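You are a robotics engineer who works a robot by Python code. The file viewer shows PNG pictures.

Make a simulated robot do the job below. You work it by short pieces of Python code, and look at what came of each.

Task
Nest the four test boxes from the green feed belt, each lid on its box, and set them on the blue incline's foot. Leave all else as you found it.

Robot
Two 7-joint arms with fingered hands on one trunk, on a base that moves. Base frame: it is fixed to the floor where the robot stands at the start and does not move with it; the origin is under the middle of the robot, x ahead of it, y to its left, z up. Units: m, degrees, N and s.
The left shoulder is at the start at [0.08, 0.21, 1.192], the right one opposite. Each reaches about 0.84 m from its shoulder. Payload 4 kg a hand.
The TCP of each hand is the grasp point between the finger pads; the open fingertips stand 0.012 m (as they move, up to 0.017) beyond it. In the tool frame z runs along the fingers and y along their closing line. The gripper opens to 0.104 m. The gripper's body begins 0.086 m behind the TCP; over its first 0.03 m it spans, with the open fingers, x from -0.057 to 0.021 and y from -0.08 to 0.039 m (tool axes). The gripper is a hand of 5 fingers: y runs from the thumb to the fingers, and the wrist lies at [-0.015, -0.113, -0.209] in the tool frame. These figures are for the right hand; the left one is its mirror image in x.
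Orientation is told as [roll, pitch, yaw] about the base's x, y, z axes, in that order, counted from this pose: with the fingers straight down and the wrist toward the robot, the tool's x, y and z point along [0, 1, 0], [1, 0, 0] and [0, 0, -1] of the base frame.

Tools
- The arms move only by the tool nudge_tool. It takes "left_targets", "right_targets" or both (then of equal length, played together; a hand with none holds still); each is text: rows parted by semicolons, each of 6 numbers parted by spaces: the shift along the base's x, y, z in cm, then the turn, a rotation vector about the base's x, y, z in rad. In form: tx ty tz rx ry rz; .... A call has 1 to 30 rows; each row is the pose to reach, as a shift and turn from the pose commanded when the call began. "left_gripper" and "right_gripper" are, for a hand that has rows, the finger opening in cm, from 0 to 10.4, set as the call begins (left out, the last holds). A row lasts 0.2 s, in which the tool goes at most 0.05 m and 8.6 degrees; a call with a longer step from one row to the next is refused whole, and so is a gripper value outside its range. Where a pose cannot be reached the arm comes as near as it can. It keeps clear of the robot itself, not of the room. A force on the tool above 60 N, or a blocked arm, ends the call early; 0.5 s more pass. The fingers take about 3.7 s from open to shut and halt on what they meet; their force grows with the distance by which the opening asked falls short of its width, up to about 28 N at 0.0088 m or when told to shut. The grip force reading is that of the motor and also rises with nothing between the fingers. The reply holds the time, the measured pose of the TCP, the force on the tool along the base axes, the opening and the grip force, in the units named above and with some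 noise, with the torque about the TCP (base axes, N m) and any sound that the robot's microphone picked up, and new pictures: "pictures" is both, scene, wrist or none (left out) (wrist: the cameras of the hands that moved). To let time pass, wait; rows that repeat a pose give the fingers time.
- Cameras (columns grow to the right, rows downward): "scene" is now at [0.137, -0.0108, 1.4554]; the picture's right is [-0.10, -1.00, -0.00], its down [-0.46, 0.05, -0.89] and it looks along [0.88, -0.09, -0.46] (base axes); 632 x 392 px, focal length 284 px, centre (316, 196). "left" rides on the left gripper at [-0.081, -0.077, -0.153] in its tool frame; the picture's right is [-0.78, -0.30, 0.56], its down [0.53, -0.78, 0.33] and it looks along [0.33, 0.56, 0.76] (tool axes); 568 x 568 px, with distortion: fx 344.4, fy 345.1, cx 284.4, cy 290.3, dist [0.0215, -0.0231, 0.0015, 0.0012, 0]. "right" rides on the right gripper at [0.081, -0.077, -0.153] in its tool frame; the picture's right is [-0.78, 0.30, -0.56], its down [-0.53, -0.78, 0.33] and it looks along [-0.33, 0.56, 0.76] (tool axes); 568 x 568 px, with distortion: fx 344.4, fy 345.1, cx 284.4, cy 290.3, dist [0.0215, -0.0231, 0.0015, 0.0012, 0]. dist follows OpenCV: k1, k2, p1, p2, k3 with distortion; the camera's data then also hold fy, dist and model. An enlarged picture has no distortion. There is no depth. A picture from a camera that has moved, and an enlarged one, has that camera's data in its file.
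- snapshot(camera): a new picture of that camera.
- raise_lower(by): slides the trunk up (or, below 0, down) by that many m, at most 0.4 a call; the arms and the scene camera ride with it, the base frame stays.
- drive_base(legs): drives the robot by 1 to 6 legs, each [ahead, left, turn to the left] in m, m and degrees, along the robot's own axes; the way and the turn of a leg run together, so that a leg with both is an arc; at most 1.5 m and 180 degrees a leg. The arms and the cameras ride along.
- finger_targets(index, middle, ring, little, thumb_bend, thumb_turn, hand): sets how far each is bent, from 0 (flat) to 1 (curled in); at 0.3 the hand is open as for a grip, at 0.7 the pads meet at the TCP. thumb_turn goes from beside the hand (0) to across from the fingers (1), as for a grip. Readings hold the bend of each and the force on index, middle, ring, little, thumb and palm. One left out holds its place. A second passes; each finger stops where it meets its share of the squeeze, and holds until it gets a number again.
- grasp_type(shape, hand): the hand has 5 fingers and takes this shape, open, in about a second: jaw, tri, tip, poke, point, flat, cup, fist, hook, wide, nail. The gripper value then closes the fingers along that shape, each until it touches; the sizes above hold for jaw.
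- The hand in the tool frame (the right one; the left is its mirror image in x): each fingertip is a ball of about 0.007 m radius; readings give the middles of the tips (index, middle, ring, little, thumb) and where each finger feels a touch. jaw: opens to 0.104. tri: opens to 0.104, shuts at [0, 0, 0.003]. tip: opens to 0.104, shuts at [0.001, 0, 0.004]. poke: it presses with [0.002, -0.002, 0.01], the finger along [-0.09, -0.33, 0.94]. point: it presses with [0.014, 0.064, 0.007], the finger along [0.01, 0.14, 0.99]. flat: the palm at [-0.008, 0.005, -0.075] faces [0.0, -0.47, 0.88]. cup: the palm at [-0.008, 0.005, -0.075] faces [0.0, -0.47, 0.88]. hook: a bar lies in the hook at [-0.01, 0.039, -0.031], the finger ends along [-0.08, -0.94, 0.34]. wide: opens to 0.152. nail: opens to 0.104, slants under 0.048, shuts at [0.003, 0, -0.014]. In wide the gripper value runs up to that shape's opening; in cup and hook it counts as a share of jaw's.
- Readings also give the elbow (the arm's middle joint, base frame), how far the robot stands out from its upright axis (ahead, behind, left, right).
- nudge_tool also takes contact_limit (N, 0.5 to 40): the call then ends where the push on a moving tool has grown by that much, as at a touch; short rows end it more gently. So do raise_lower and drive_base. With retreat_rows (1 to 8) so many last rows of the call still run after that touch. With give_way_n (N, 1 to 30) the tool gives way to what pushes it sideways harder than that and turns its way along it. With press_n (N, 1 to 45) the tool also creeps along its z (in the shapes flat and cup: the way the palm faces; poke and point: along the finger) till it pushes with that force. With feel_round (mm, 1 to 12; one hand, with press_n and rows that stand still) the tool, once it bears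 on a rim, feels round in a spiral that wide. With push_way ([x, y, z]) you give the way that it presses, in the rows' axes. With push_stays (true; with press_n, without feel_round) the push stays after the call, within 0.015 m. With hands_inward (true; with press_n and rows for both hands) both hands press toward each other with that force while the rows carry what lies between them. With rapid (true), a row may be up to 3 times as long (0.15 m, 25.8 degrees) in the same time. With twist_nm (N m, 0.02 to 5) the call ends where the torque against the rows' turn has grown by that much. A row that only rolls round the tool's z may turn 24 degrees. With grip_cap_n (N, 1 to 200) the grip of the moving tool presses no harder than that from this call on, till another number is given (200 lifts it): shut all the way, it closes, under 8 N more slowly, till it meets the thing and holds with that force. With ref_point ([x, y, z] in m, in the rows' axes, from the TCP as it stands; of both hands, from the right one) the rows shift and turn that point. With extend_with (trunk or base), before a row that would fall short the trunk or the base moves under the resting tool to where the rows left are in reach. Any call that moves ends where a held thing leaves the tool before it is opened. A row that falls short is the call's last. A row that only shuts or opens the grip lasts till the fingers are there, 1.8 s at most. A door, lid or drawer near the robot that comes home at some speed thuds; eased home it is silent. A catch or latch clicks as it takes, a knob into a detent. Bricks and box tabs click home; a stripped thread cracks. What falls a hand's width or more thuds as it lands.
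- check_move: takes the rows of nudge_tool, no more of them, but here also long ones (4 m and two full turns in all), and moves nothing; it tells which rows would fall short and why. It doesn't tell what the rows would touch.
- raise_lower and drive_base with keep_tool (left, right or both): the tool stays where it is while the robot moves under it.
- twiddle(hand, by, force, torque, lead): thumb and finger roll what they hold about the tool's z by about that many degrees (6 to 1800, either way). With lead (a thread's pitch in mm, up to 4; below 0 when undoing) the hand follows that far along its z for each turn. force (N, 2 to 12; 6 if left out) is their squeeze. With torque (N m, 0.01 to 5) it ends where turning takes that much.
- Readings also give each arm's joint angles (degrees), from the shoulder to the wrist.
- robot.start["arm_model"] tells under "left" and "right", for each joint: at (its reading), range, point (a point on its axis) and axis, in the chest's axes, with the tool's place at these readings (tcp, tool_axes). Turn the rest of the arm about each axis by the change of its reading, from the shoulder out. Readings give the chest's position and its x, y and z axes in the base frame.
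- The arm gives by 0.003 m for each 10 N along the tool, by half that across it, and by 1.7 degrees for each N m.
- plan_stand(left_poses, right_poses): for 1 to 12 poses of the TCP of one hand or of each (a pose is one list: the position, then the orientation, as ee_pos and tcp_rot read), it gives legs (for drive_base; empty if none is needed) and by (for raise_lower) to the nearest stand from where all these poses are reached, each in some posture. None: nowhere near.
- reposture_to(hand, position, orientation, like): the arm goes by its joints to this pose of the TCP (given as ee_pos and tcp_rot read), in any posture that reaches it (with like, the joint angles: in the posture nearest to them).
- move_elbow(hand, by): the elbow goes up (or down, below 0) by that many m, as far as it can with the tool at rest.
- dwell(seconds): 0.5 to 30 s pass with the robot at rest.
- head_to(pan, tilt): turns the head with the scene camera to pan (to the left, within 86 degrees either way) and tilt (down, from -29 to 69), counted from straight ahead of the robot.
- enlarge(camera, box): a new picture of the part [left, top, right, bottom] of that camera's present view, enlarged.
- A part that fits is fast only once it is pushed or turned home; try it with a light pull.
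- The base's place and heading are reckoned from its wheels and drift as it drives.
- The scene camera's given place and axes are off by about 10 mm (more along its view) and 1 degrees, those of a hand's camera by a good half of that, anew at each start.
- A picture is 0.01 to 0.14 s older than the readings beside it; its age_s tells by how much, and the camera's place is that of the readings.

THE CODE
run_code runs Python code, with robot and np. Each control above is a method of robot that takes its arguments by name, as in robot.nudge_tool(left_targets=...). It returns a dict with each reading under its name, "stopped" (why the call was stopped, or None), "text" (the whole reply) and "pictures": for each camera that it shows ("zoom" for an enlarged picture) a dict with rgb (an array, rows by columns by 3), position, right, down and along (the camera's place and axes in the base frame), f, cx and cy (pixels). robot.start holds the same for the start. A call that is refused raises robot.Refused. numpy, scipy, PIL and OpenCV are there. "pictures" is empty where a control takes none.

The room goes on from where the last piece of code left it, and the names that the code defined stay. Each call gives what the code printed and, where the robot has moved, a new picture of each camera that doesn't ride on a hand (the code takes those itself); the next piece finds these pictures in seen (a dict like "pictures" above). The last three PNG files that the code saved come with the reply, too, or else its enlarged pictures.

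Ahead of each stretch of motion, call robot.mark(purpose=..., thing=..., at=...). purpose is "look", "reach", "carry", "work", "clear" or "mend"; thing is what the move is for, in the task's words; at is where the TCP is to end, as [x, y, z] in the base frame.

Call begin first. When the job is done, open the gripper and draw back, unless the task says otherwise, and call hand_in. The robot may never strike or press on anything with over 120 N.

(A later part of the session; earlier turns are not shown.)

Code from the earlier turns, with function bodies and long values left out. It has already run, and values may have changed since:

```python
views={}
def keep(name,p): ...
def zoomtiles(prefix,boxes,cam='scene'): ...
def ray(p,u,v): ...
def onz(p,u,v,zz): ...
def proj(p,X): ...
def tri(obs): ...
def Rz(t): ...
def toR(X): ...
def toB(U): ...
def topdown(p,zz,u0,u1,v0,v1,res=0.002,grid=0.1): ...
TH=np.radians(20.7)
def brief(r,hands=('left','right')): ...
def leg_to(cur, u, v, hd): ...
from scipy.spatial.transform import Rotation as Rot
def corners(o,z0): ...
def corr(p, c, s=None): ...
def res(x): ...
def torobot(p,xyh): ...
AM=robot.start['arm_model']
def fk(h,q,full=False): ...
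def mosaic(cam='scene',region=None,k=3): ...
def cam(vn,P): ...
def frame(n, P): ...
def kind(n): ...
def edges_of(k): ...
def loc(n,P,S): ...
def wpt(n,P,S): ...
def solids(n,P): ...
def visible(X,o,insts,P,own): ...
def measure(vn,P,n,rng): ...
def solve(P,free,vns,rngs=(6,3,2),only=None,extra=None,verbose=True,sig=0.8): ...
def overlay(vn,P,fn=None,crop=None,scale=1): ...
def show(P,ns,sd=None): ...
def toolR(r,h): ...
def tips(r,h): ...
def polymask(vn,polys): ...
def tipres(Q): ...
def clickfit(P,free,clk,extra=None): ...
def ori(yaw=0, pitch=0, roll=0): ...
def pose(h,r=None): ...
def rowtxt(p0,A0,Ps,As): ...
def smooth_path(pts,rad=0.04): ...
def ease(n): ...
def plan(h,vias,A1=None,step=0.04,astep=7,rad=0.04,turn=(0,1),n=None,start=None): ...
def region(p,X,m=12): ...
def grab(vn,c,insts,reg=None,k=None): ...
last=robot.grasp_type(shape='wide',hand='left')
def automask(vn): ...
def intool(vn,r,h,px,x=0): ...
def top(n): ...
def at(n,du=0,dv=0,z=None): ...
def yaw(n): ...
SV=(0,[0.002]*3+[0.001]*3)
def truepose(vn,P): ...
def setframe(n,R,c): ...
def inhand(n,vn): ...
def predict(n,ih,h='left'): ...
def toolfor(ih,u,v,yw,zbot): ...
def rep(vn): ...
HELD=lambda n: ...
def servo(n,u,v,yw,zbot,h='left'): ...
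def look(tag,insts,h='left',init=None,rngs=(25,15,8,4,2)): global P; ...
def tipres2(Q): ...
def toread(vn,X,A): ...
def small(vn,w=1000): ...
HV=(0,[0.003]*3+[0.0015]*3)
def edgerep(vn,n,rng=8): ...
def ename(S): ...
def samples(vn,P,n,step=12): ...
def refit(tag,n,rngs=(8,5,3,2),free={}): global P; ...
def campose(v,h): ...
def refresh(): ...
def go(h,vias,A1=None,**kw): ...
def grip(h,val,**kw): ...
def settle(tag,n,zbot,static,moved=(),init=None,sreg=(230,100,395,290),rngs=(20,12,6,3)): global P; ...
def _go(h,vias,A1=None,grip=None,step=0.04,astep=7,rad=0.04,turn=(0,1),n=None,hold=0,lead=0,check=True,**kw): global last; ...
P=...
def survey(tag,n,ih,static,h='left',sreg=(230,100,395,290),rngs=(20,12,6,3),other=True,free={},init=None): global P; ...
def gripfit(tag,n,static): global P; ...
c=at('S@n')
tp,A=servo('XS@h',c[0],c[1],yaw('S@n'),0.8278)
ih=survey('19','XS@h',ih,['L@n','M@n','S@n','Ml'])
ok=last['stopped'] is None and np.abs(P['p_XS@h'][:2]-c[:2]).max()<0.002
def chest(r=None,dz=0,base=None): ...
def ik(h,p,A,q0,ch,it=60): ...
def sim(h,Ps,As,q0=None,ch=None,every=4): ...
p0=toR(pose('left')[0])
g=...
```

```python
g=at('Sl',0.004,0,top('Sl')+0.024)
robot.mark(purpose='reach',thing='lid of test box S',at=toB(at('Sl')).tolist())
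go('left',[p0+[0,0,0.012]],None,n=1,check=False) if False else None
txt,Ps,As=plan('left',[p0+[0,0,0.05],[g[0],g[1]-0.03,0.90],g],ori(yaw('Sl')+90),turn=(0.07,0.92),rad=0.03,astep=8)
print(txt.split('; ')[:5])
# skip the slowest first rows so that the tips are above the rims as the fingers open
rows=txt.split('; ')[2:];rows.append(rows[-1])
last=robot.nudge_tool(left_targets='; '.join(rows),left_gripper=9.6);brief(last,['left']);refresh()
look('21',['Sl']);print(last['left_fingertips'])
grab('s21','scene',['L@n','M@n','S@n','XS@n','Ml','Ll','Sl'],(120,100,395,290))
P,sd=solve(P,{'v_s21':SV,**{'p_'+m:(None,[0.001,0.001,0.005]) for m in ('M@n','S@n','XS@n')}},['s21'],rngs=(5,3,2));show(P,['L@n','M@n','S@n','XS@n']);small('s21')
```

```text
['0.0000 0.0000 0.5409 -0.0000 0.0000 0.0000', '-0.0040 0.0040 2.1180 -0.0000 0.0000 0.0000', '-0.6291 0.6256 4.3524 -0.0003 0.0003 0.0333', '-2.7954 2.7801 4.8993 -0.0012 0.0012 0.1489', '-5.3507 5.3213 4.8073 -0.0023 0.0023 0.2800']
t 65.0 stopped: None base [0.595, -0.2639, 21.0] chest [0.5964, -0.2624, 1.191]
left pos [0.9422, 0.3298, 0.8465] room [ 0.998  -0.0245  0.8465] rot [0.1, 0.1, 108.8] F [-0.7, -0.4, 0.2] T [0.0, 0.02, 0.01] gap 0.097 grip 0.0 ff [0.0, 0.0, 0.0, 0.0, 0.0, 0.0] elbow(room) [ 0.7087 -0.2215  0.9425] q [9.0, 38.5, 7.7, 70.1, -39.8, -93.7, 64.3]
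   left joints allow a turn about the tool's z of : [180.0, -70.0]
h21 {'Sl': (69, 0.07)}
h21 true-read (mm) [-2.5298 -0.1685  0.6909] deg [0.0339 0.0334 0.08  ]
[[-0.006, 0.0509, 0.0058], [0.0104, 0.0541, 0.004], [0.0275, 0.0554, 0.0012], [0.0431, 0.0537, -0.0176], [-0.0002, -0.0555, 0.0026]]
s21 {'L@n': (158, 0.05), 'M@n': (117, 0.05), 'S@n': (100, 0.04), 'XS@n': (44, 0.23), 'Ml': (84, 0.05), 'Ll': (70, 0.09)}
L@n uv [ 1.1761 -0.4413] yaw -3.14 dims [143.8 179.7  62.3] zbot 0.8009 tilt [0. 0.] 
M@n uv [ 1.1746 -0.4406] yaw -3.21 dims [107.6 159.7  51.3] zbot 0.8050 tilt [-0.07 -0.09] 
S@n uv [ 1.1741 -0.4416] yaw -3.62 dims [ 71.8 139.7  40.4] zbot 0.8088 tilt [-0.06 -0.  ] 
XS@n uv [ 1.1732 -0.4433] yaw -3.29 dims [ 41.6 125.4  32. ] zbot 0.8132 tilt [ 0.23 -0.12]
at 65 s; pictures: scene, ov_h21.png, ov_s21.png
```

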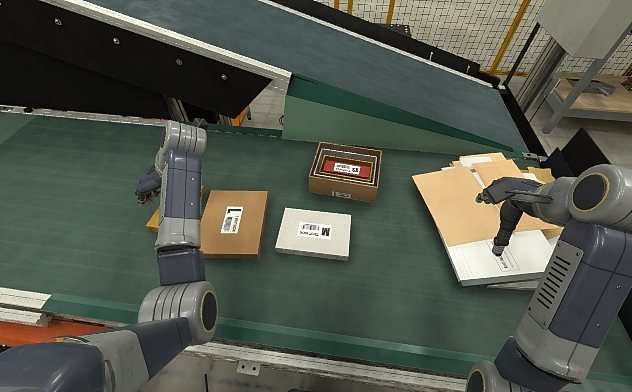

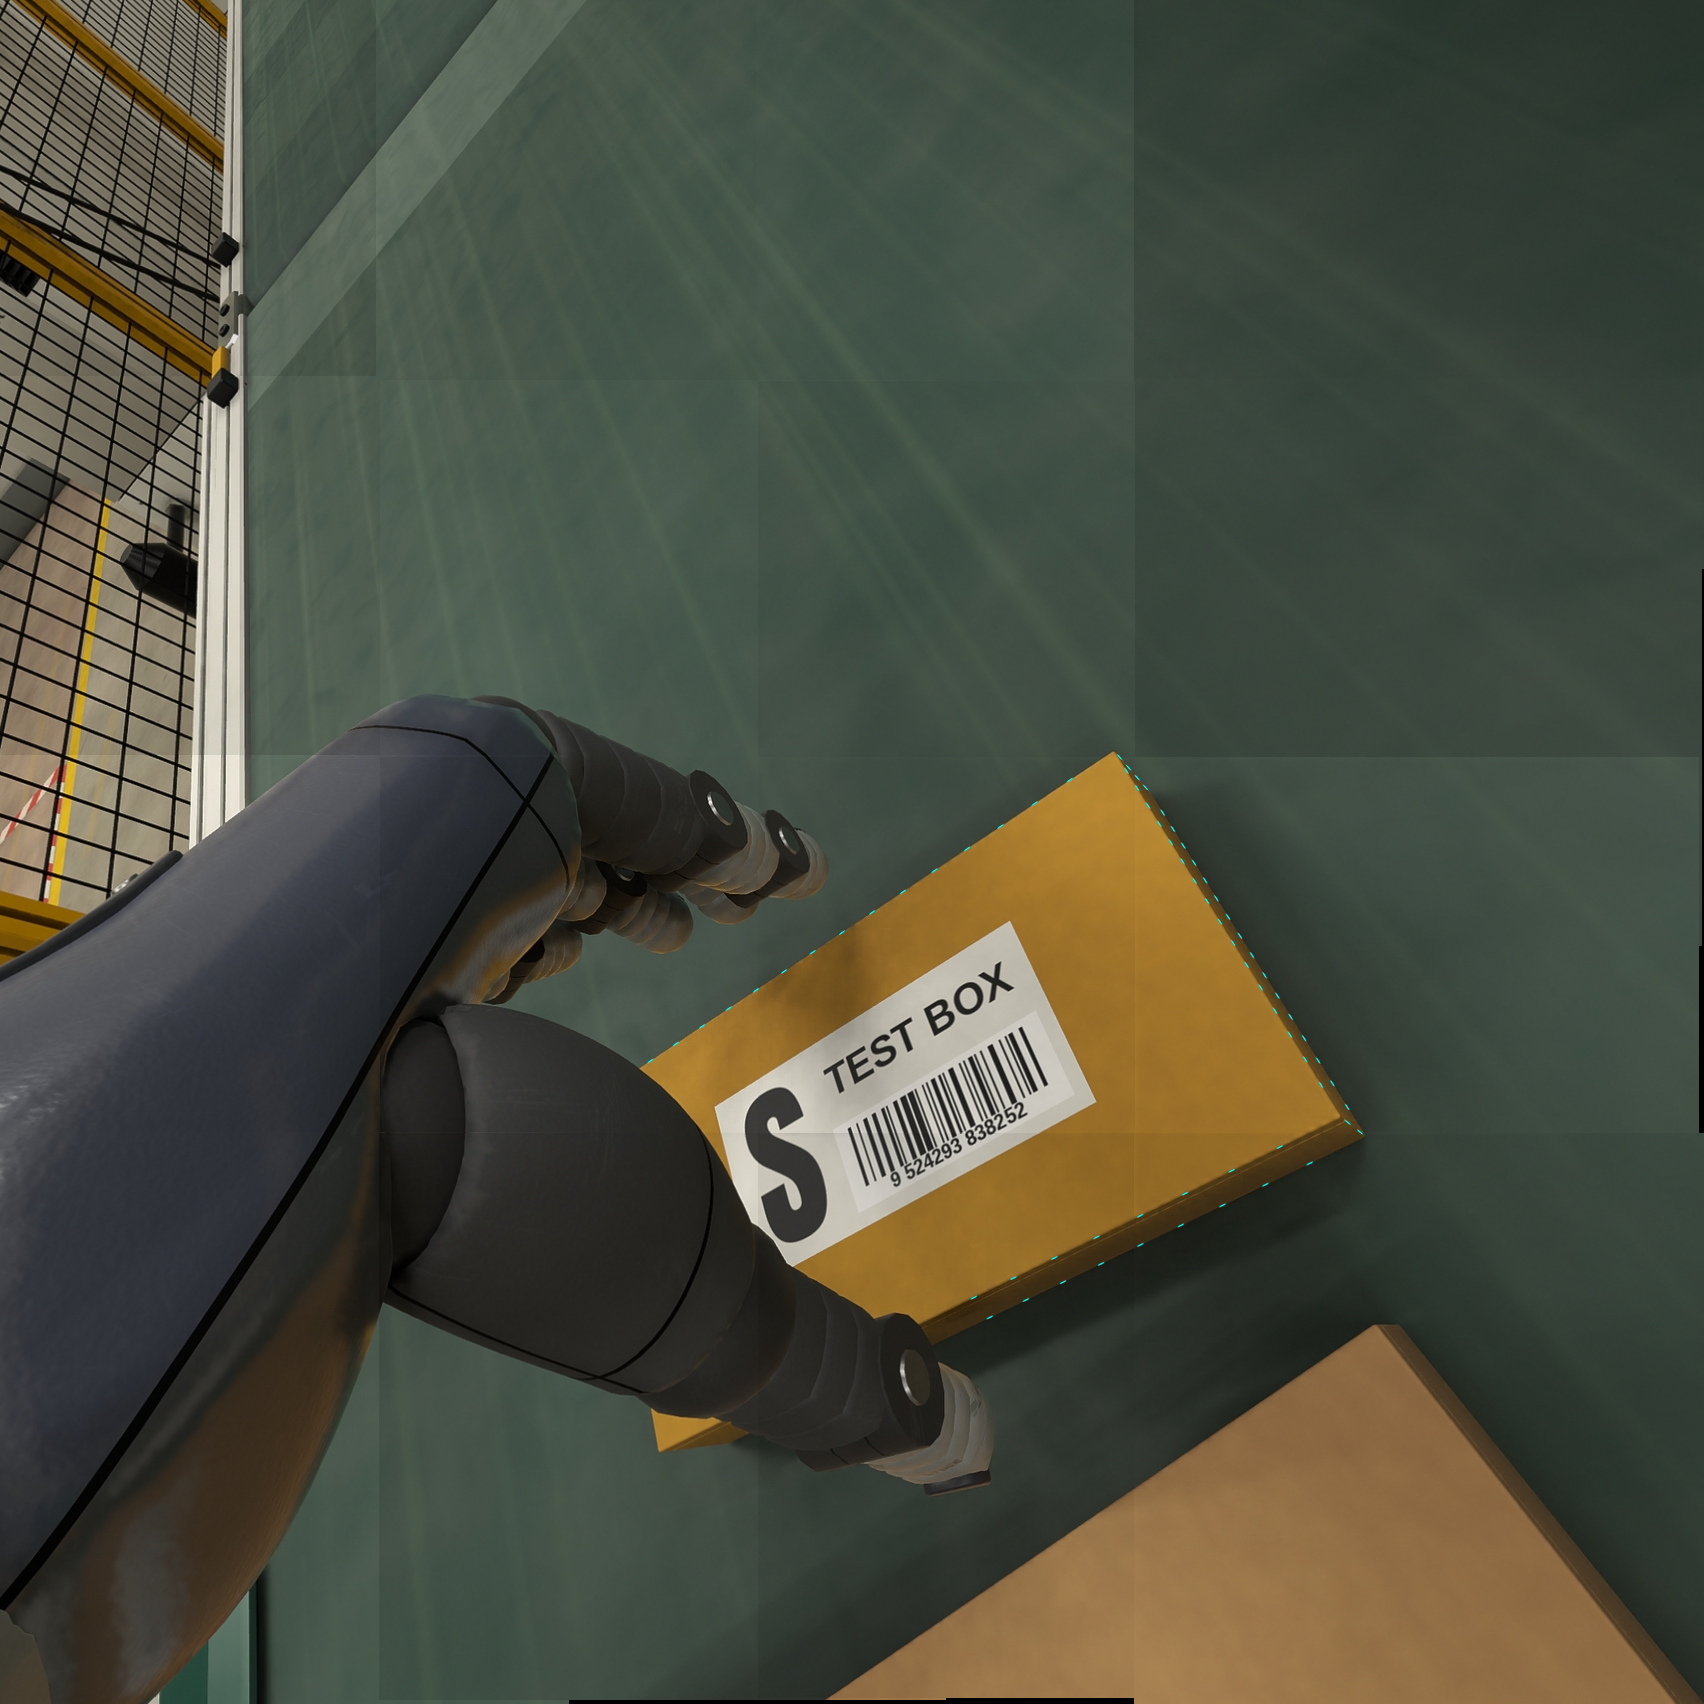

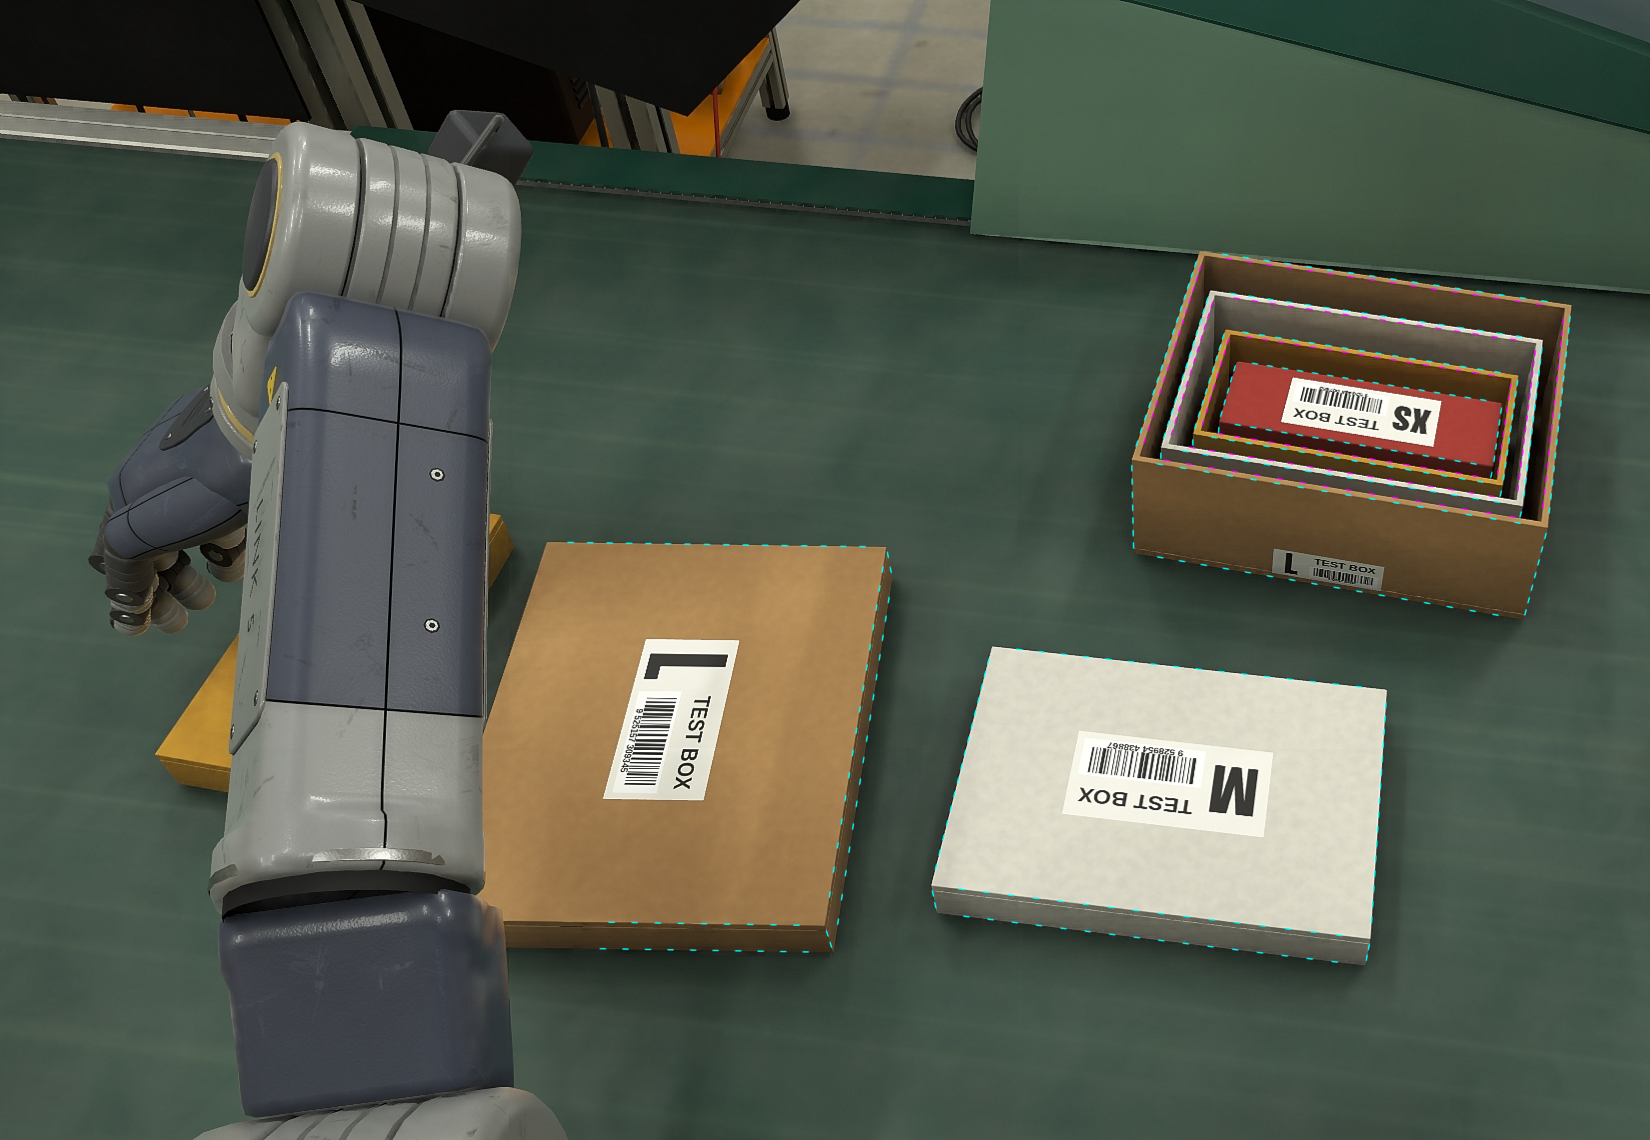

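```python
views['h21']['insts']=['Sl','Ll'];P,sd=solve(P,{'v_h21':HV},['h21'],rngs=(8,4,2));rep('h21')
g,A=toread('h21',at('Sl',0.003,0,top('Sl')+0.0),ori(yaw('Sl')+90,roll=-2.5))
go('left',[g],A,grip=8.7,step=0.01,hold=1)
look('22',['Sl','Ll']);print(inhand('Sl','h22')[1]-[0,0,0.0215],last['left_fingertips'])
```

```text
h21 {'Sl': (69, 0.11), 'Ll': (21, 0.11)}
h21 true-read (mm) [-2.5136 -0.2208  0.8118] deg [0.0145 0.053  0.0996]
t 66.3 stopped: None base [0.595, -0.2639, 21.0] chest [0.5963, -0.2626, 1.191]
left pos [0.9413, 0.3331, 0.8236] room [ 0.9983 -0.0211  0.8236] rot [-2.6, 0.5, 109.1] F [-0.4, 0.6, 0.3] T [-0.01, -0.01, 0.03] gap 0.0882 grip 4.3 ff [0.0, 0.0, 0.0, 0.1, 0.1, 0.1] elbow(room) [ 0.6968 -0.2229  0.9381] q [9.2, 35.7, 8.6, 69.9, -38.5, -89.2, 67.3]
   left joints allow a turn about the tool's z of : [180.0, -70.0]
settled [ 0.9985 -0.0209  0.8226] miss mm [-0.23  1.25  1.11] deg [-0.57 -0.01  0.34]
h22 {'Sl': (67, 0.27), 'Ll': (17, 0.71)}
h22 true-read (mm) [-2.3586 -1.371   0.2748] deg [-0.0399  0.146   0.0505]
[0.0039 0.0002 0.0004] [[-0.005, 0.0491, 0.0055], [0.0111, 0.0499, 0.004], [0.0281, 0.0507, 0.0001], [0.0425, 0.0477, -0.0149], [0.0005, -0.046, 0.0042]]
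at 66 s; pictures: scene, ov_h22.png
```

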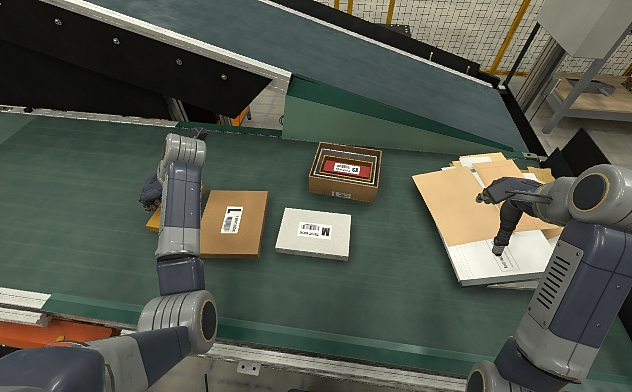

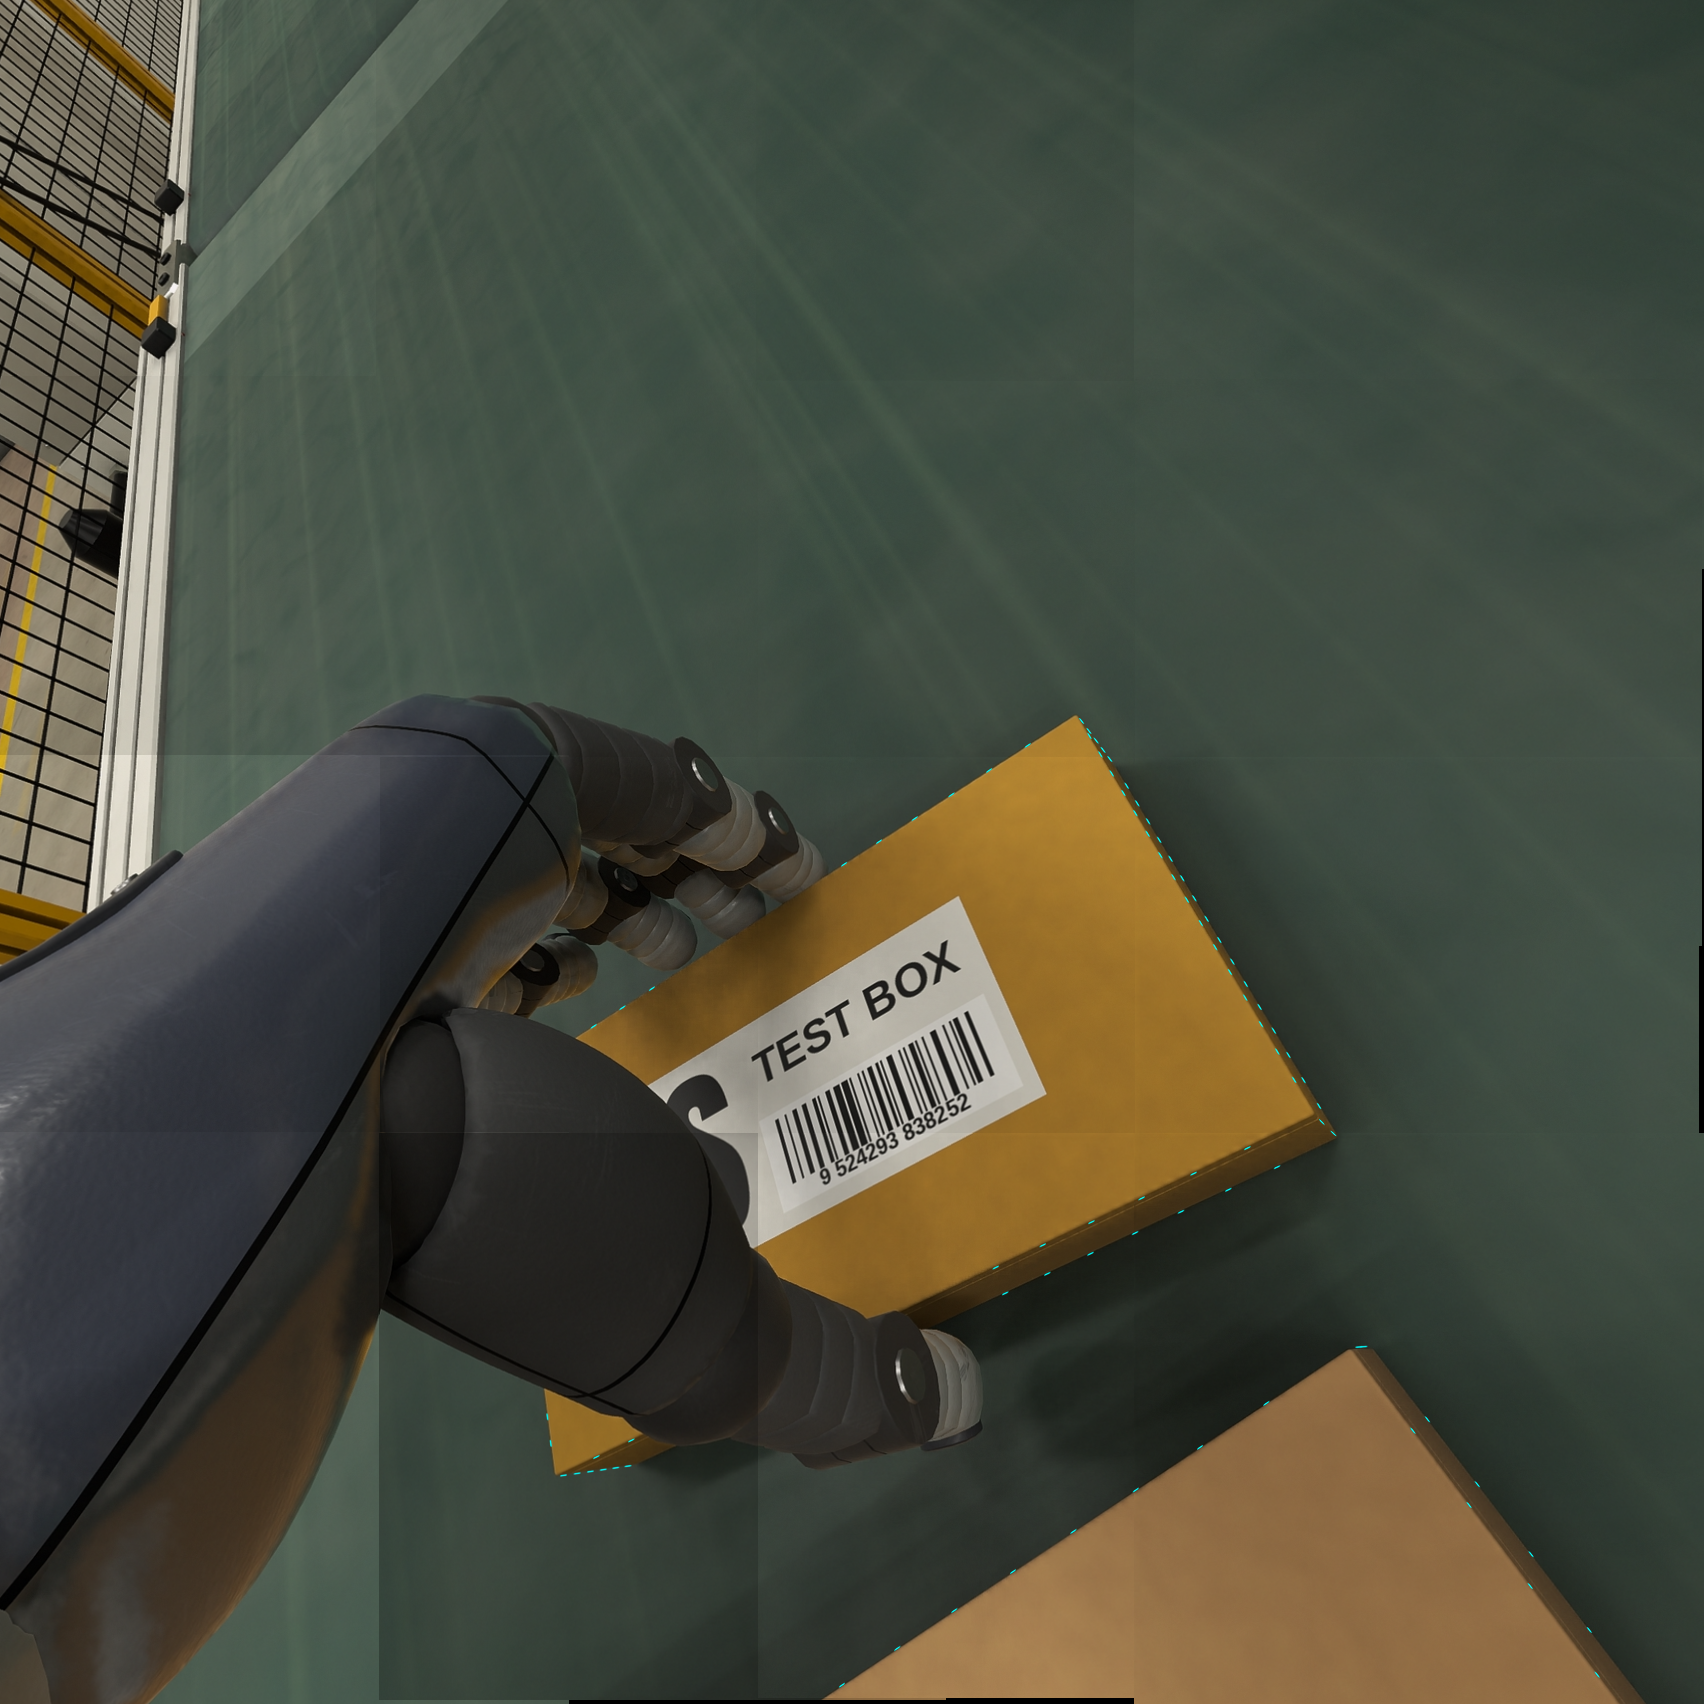

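```python
last=robot.nudge_tool(left_targets='; '.join(['0 0 0.06 0 0 0']*4),left_gripper=7.2,grip_cap_n=5);brief(last,['left']);refresh();print(last['left_fingertips'])
ih=gripfit('23','Sl',['Ll']);small('h23')
```

```text
t 67.7 stopped: None base [0.595, -0.2639, 21.0] chest [0.5963, -0.2624, 1.191]
left pos [0.9413, 0.3333, 0.8234] room [ 0.9983 -0.0209  0.8234] rot [-2.7, 0.5, 109.2] F [0.6, -0.2, -0.5] T [0.01, -0.03, 0.03] gap 0.0761 grip 5.0 ff [2.1, 1.5, 0.8, 0.0, 4.5, 0.0] elbow(room) [ 0.6968 -0.2229  0.9381] q [9.1, 35.7, 8.5, 69.9, -38.5, -89.2, 67.4]
   left_mean force : [-0.29, 0.04, -0.02]
   left_touch : [[-0.006, 0.0399, 0.0042], [0.0108, 0.0394, 0.0031], [0.0271, 0.04, 0.0002], None, [-0.0003, -0.0402, 0.0022]]
   right_mean force : [0.0, 0.0, -0.41]
   left joints allow a turn about the tool's z of : [180.0, -70.0]
[[-0.006, 0.0461, 0.004], [0.0113, 0.0461, 0.0035], [0.0273, 0.0465, 0.0006], [0.0429, 0.043, -0.0129], [-0.0004, -0.0455, 0.0025]]
h23 {'Ll': (18, 0.08), 'Sl@h': (65, 0.1)}
Sl@h uv [ 0.9933 -0.0235] yaw -1.12 dims [148.   80.1  21.5] zbot 0.8009 tilt [ 0.06 -0.14] 
h23 true-read (mm) [-2.4112 -1.1179  0.0627] deg [-0.0536  0.1643  0.0315]
in hand [ 0.0038 -0.0012  0.0217] top z in tool 0.0002
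h23 Sl@h Ft(16)-0.0 Fb(16)0.4 FLv(5)-0.9 Rt(8)-0.0 Rb(7)0.2 FRv(2)4.4 Nt(3)-0.1 NRv(6)-0.2 Lt(6)0.1
at 68 s; pictures: scene, ov_h23.png
```

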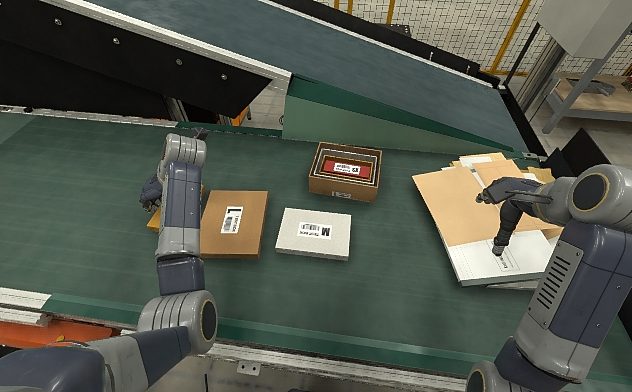

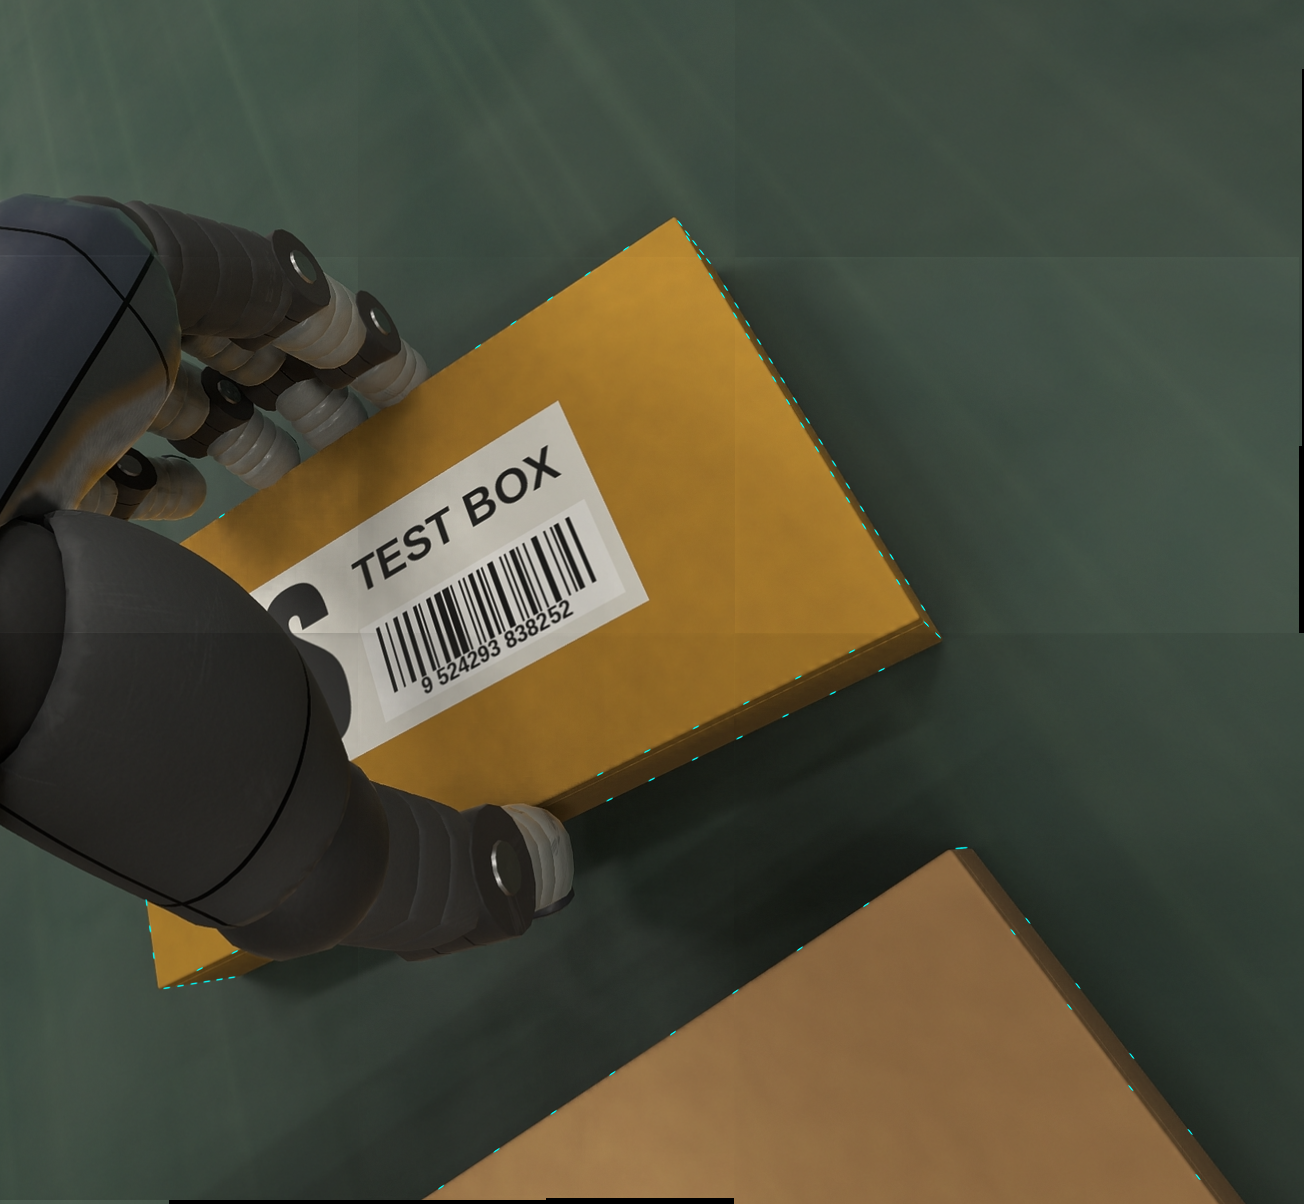

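```python
c=at('S@n');tp,A=toolfor(ih,c[0],c[1],yaw('S@n')-90,0.8615)
tp=tp+[0.0005,0.0005,0]
p0=toR(pose('left')[0])
robot.mark(purpose='carry',thing='lid of test box S onto its box',at=toB([tp[0],tp[1],0.867]).tolist())
go('left',[[p0[0],p0[1],0.87],[tp[0]-0.08,tp[1]+0.18,tp[2]+0.026],[tp[0],tp[1],tp[2]+0.024],tp],A,step=0.04,rad=0.025,turn=(0.08,0.85),hold=2)
P['d_Sl@h']=P['d_Sl'].copy()
ih=survey('24','Sl@h',ih,['L@n','M@n','S@n','Ml'],free={'d_Sl@h':(None,[0.0002,0.0002,0.0005])});show(P,['S@n'])
```

```text
t 73.2 stopped: None base [0.595, -0.2639, 21.0] chest [0.5974, -0.2637, 1.1909]
left pos [1.2582, -0.0011, 0.8842] room [ 1.1766 -0.4458  0.8842] rot [-2.5, 0.6, 16.8] F [-0.6, -0.8, -0.7] T [0.03, 0.0, 0.0] gap 0.0756 grip 5.2 ff [2.0, 1.5, 1.0, 0.0, 4.5, 0.0] elbow(room) [ 0.7902 -0.3122  1.0321] q [-16.0, 61.9, -7.1, 36.6, -2.3, -62.4, 18.4]
   left_mean force : [0.19, 0.4, -0.13]
   left_touch : [[-0.0068, 0.0398, 0.0039], [0.0111, 0.04, 0.0042], [0.0279, 0.0395, -0.0001], None, [0.0003, -0.0395, 0.0029]]
   right_mean force : [0.36, -0.13, -0.1]
   left joints allow a turn about the tool's z of : [50.0, -40.0]
settled [ 1.177  -0.4464  0.8837] miss mm [ 1.15 -2.24  0.43] deg [-0.26 -0.22 -0.03]
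h24 {'L@n': (117, 0.18), 'M@n': (93, 0.11), 'S@n': (2, 0.19), 'Sl@h': (65, 0.56)}
s24 {'L@n': (86, 0.1), 'M@n': (33, 0.11), 'S@n': (27, 0.18), 'Ml': (53, 0.06), 'Sl@h': (34, 0.61)}
o24 {'L@n': (94, 0.14), 'M@n': (46, 0.34), 'S@n': (30, 0.22), 'Sl@h': (37, 0.8)}
Sl@h uv [ 1.1743 -0.4439] yaw -93.58 dims [148.   80.1  21.5] zbot 0.8628 tilt [-0.55 -0.78] 
h24 true-read (mm) [-0.9996  0.7407  0.0114] deg [ 0.0068 -0.0469  0.0716]
in hand [ 0.0026 -0.0017  0.0208] top z in tool -0.0007 [0.148  0.0794 0.0218]
h24 Sl@h Ft(15)1.2 Fb(16)-1.1 FLv(5)-1.9 Rt(8)-0.6 Rb(6)0.3 FRv(2)0.4 Nt(3)-0.0 NRv(6)-0.2 Lt(6)-0.1
s24 Sl@h Ft(10)1.0 Rt(8)0.5 Rb(11)0.6 FRv(2)0.3 Lt(6)-0.7
o24 Sl@h Ft(16)-0.9 Fb(16)-2.1 FLv(5)-1.9 Rt(3)1.4 Rb(6)1.1 FRv(6)-3.6
S@n uv [ 1.1741 -0.4416] yaw -3.62 dims [ 71.8 139.7  40.4] zbot 0.8088 tilt [-0.06 -0.  ]
at 73 s; pictures: scene, ov_h24.png, ov_s24.png
```

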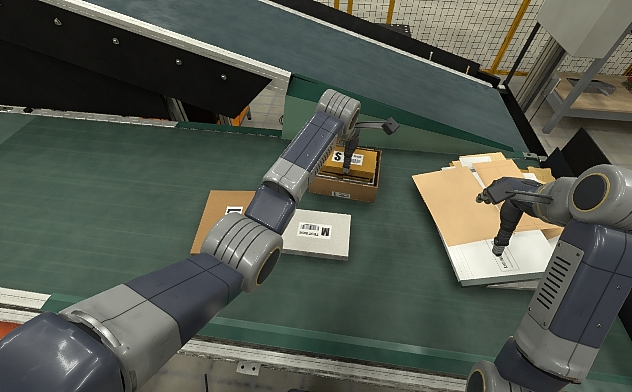

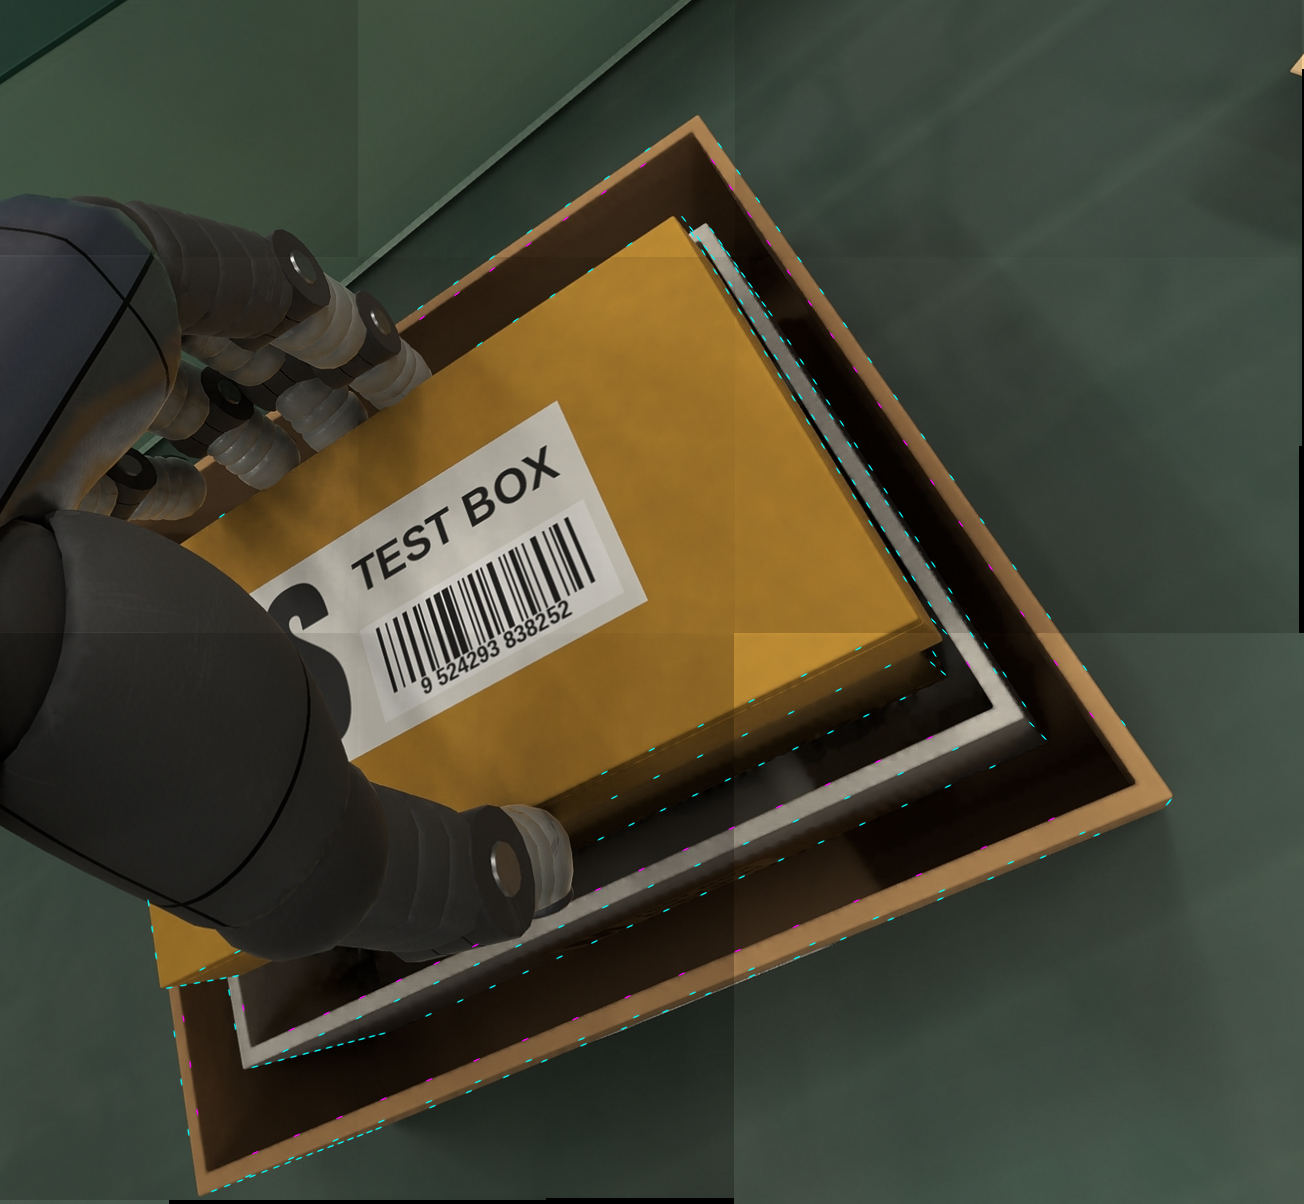

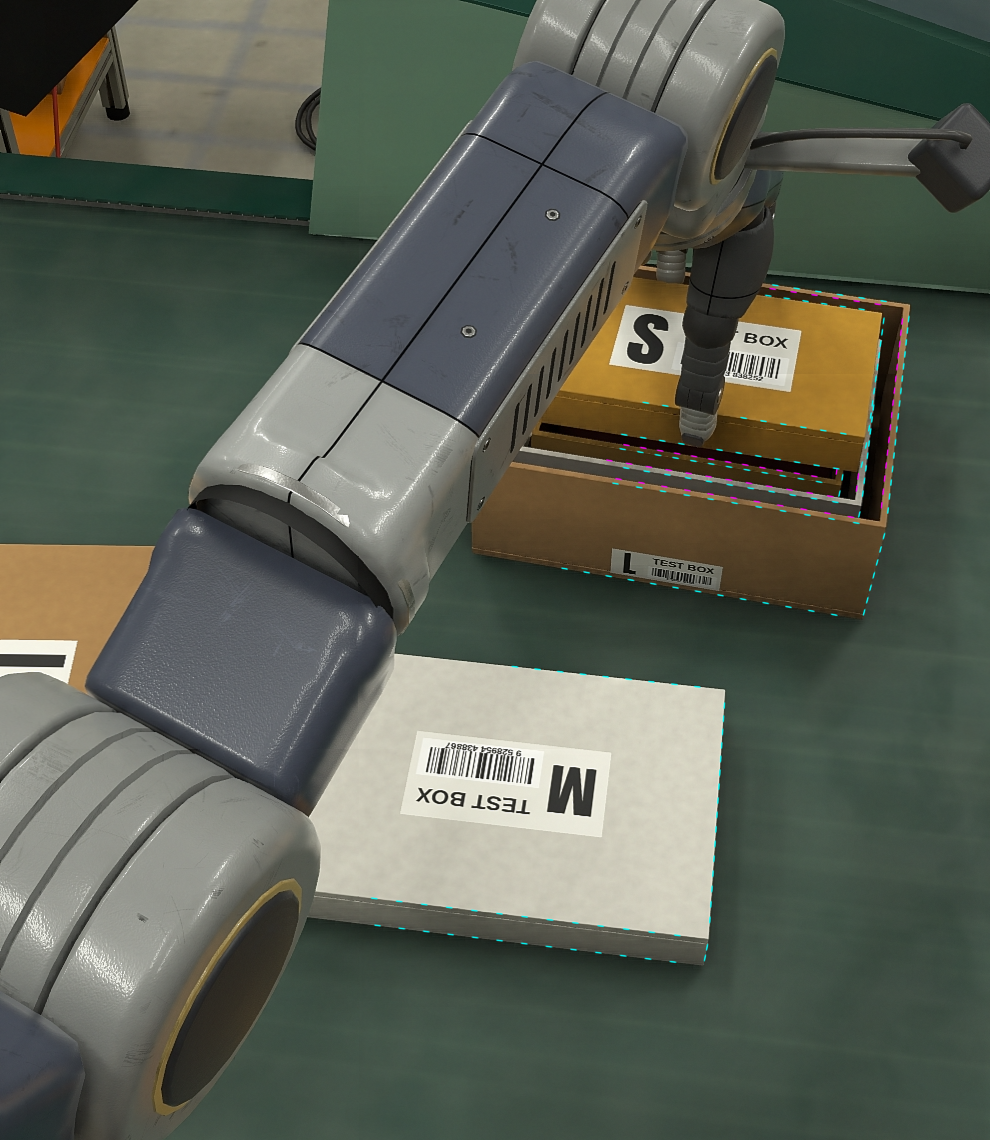

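```python
Pk=dict(P)
P['p_Sl@g']=np.array([0.9933,-0.0235,np.radians(-1.12)]);P['e_Sl@g']=np.array([0,np.radians(0.06),np.radians(-0.14)])
ih0=inhand('Sl@g','h23')
p_,A_=truepose('h24',P);setframe('Sl@h',A_@ih0[0],A_@ih0[1]+p_);P['d_Sl@h']=P['d_Sl'].copy()
views['h24']['ignore']={'Sl@h':['Ft','FLv'],'M@n':['Rb','Nb']}
show(P,['Sl@h'])
ih=refit('24','Sl@h',rngs=(6,4,3,3,2,2),free={'d_Sl@h':(None,[0.0001,0.0002,0.0005])});print(P['d_Sl@h'])
overlay('s24',P,'a.png',crop=(520,230,930,540),scale=3);overlay('o24',P,'b.png',scale=2);overlay('h24',P,'c.png',crop=(900,650,1500,1350),scale=2)
```

```text
Sl@h uv [ 1.1748 -0.4427] yaw -93.58 dims [148.   80.1  21.5] zbot 0.8619 tilt [-0.26 -0.27] 
h24 {'L@n': (117, 0.14), 'M@n': (82, 0.17), 'S@n': (2, 0.15), 'Sl@h': (46, 0.05)}
s24 {'L@n': (86, 0.05), 'M@n': (39, 0.03), 'S@n': (27, 0.06), 'Ml': (53, 0.04), 'Sl@h': (36, 0.12)}
o24 {'L@n': (94, 0.11), 'M@n': (46, 0.17), 'S@n': (30, 0.14), 'Sl@h': (52, 0.08)}
Sl@h uv [ 1.1748 -0.4429] yaw -93.63 dims [148.   80.1  21.5] zbot 0.8620 tilt [-0.61 -0.29] 
h24 true-read (mm) [-0.9843  0.6773 -0.0134] deg [ 0.0858 -0.0393  0.0819]
in hand [ 0.0036 -0.0012  0.0216]
h24 Sl@h Fb(16)0.1 Rt(8)-0.0 Rb(6)0.2 FRv(2)4.7 Nt(3)-0.0 NRv(6)-0.1 Lt(6)0.0
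s24 Sl@h Ft(10)3.4 Rt(8)-0.1 Rb(10)0.2 FRv(2)0.2 Lt(6)0.1
o24 Sl@h Ft(16)0.1 Fb(16)-0.2 FLv(5)-0.1 Rt(3)-0.2 Rb(6)0.1 FRv(6)0.0
[0.148  0.0801 0.0215]
at 73 s; pictures: a.png, b.png, c.png
```

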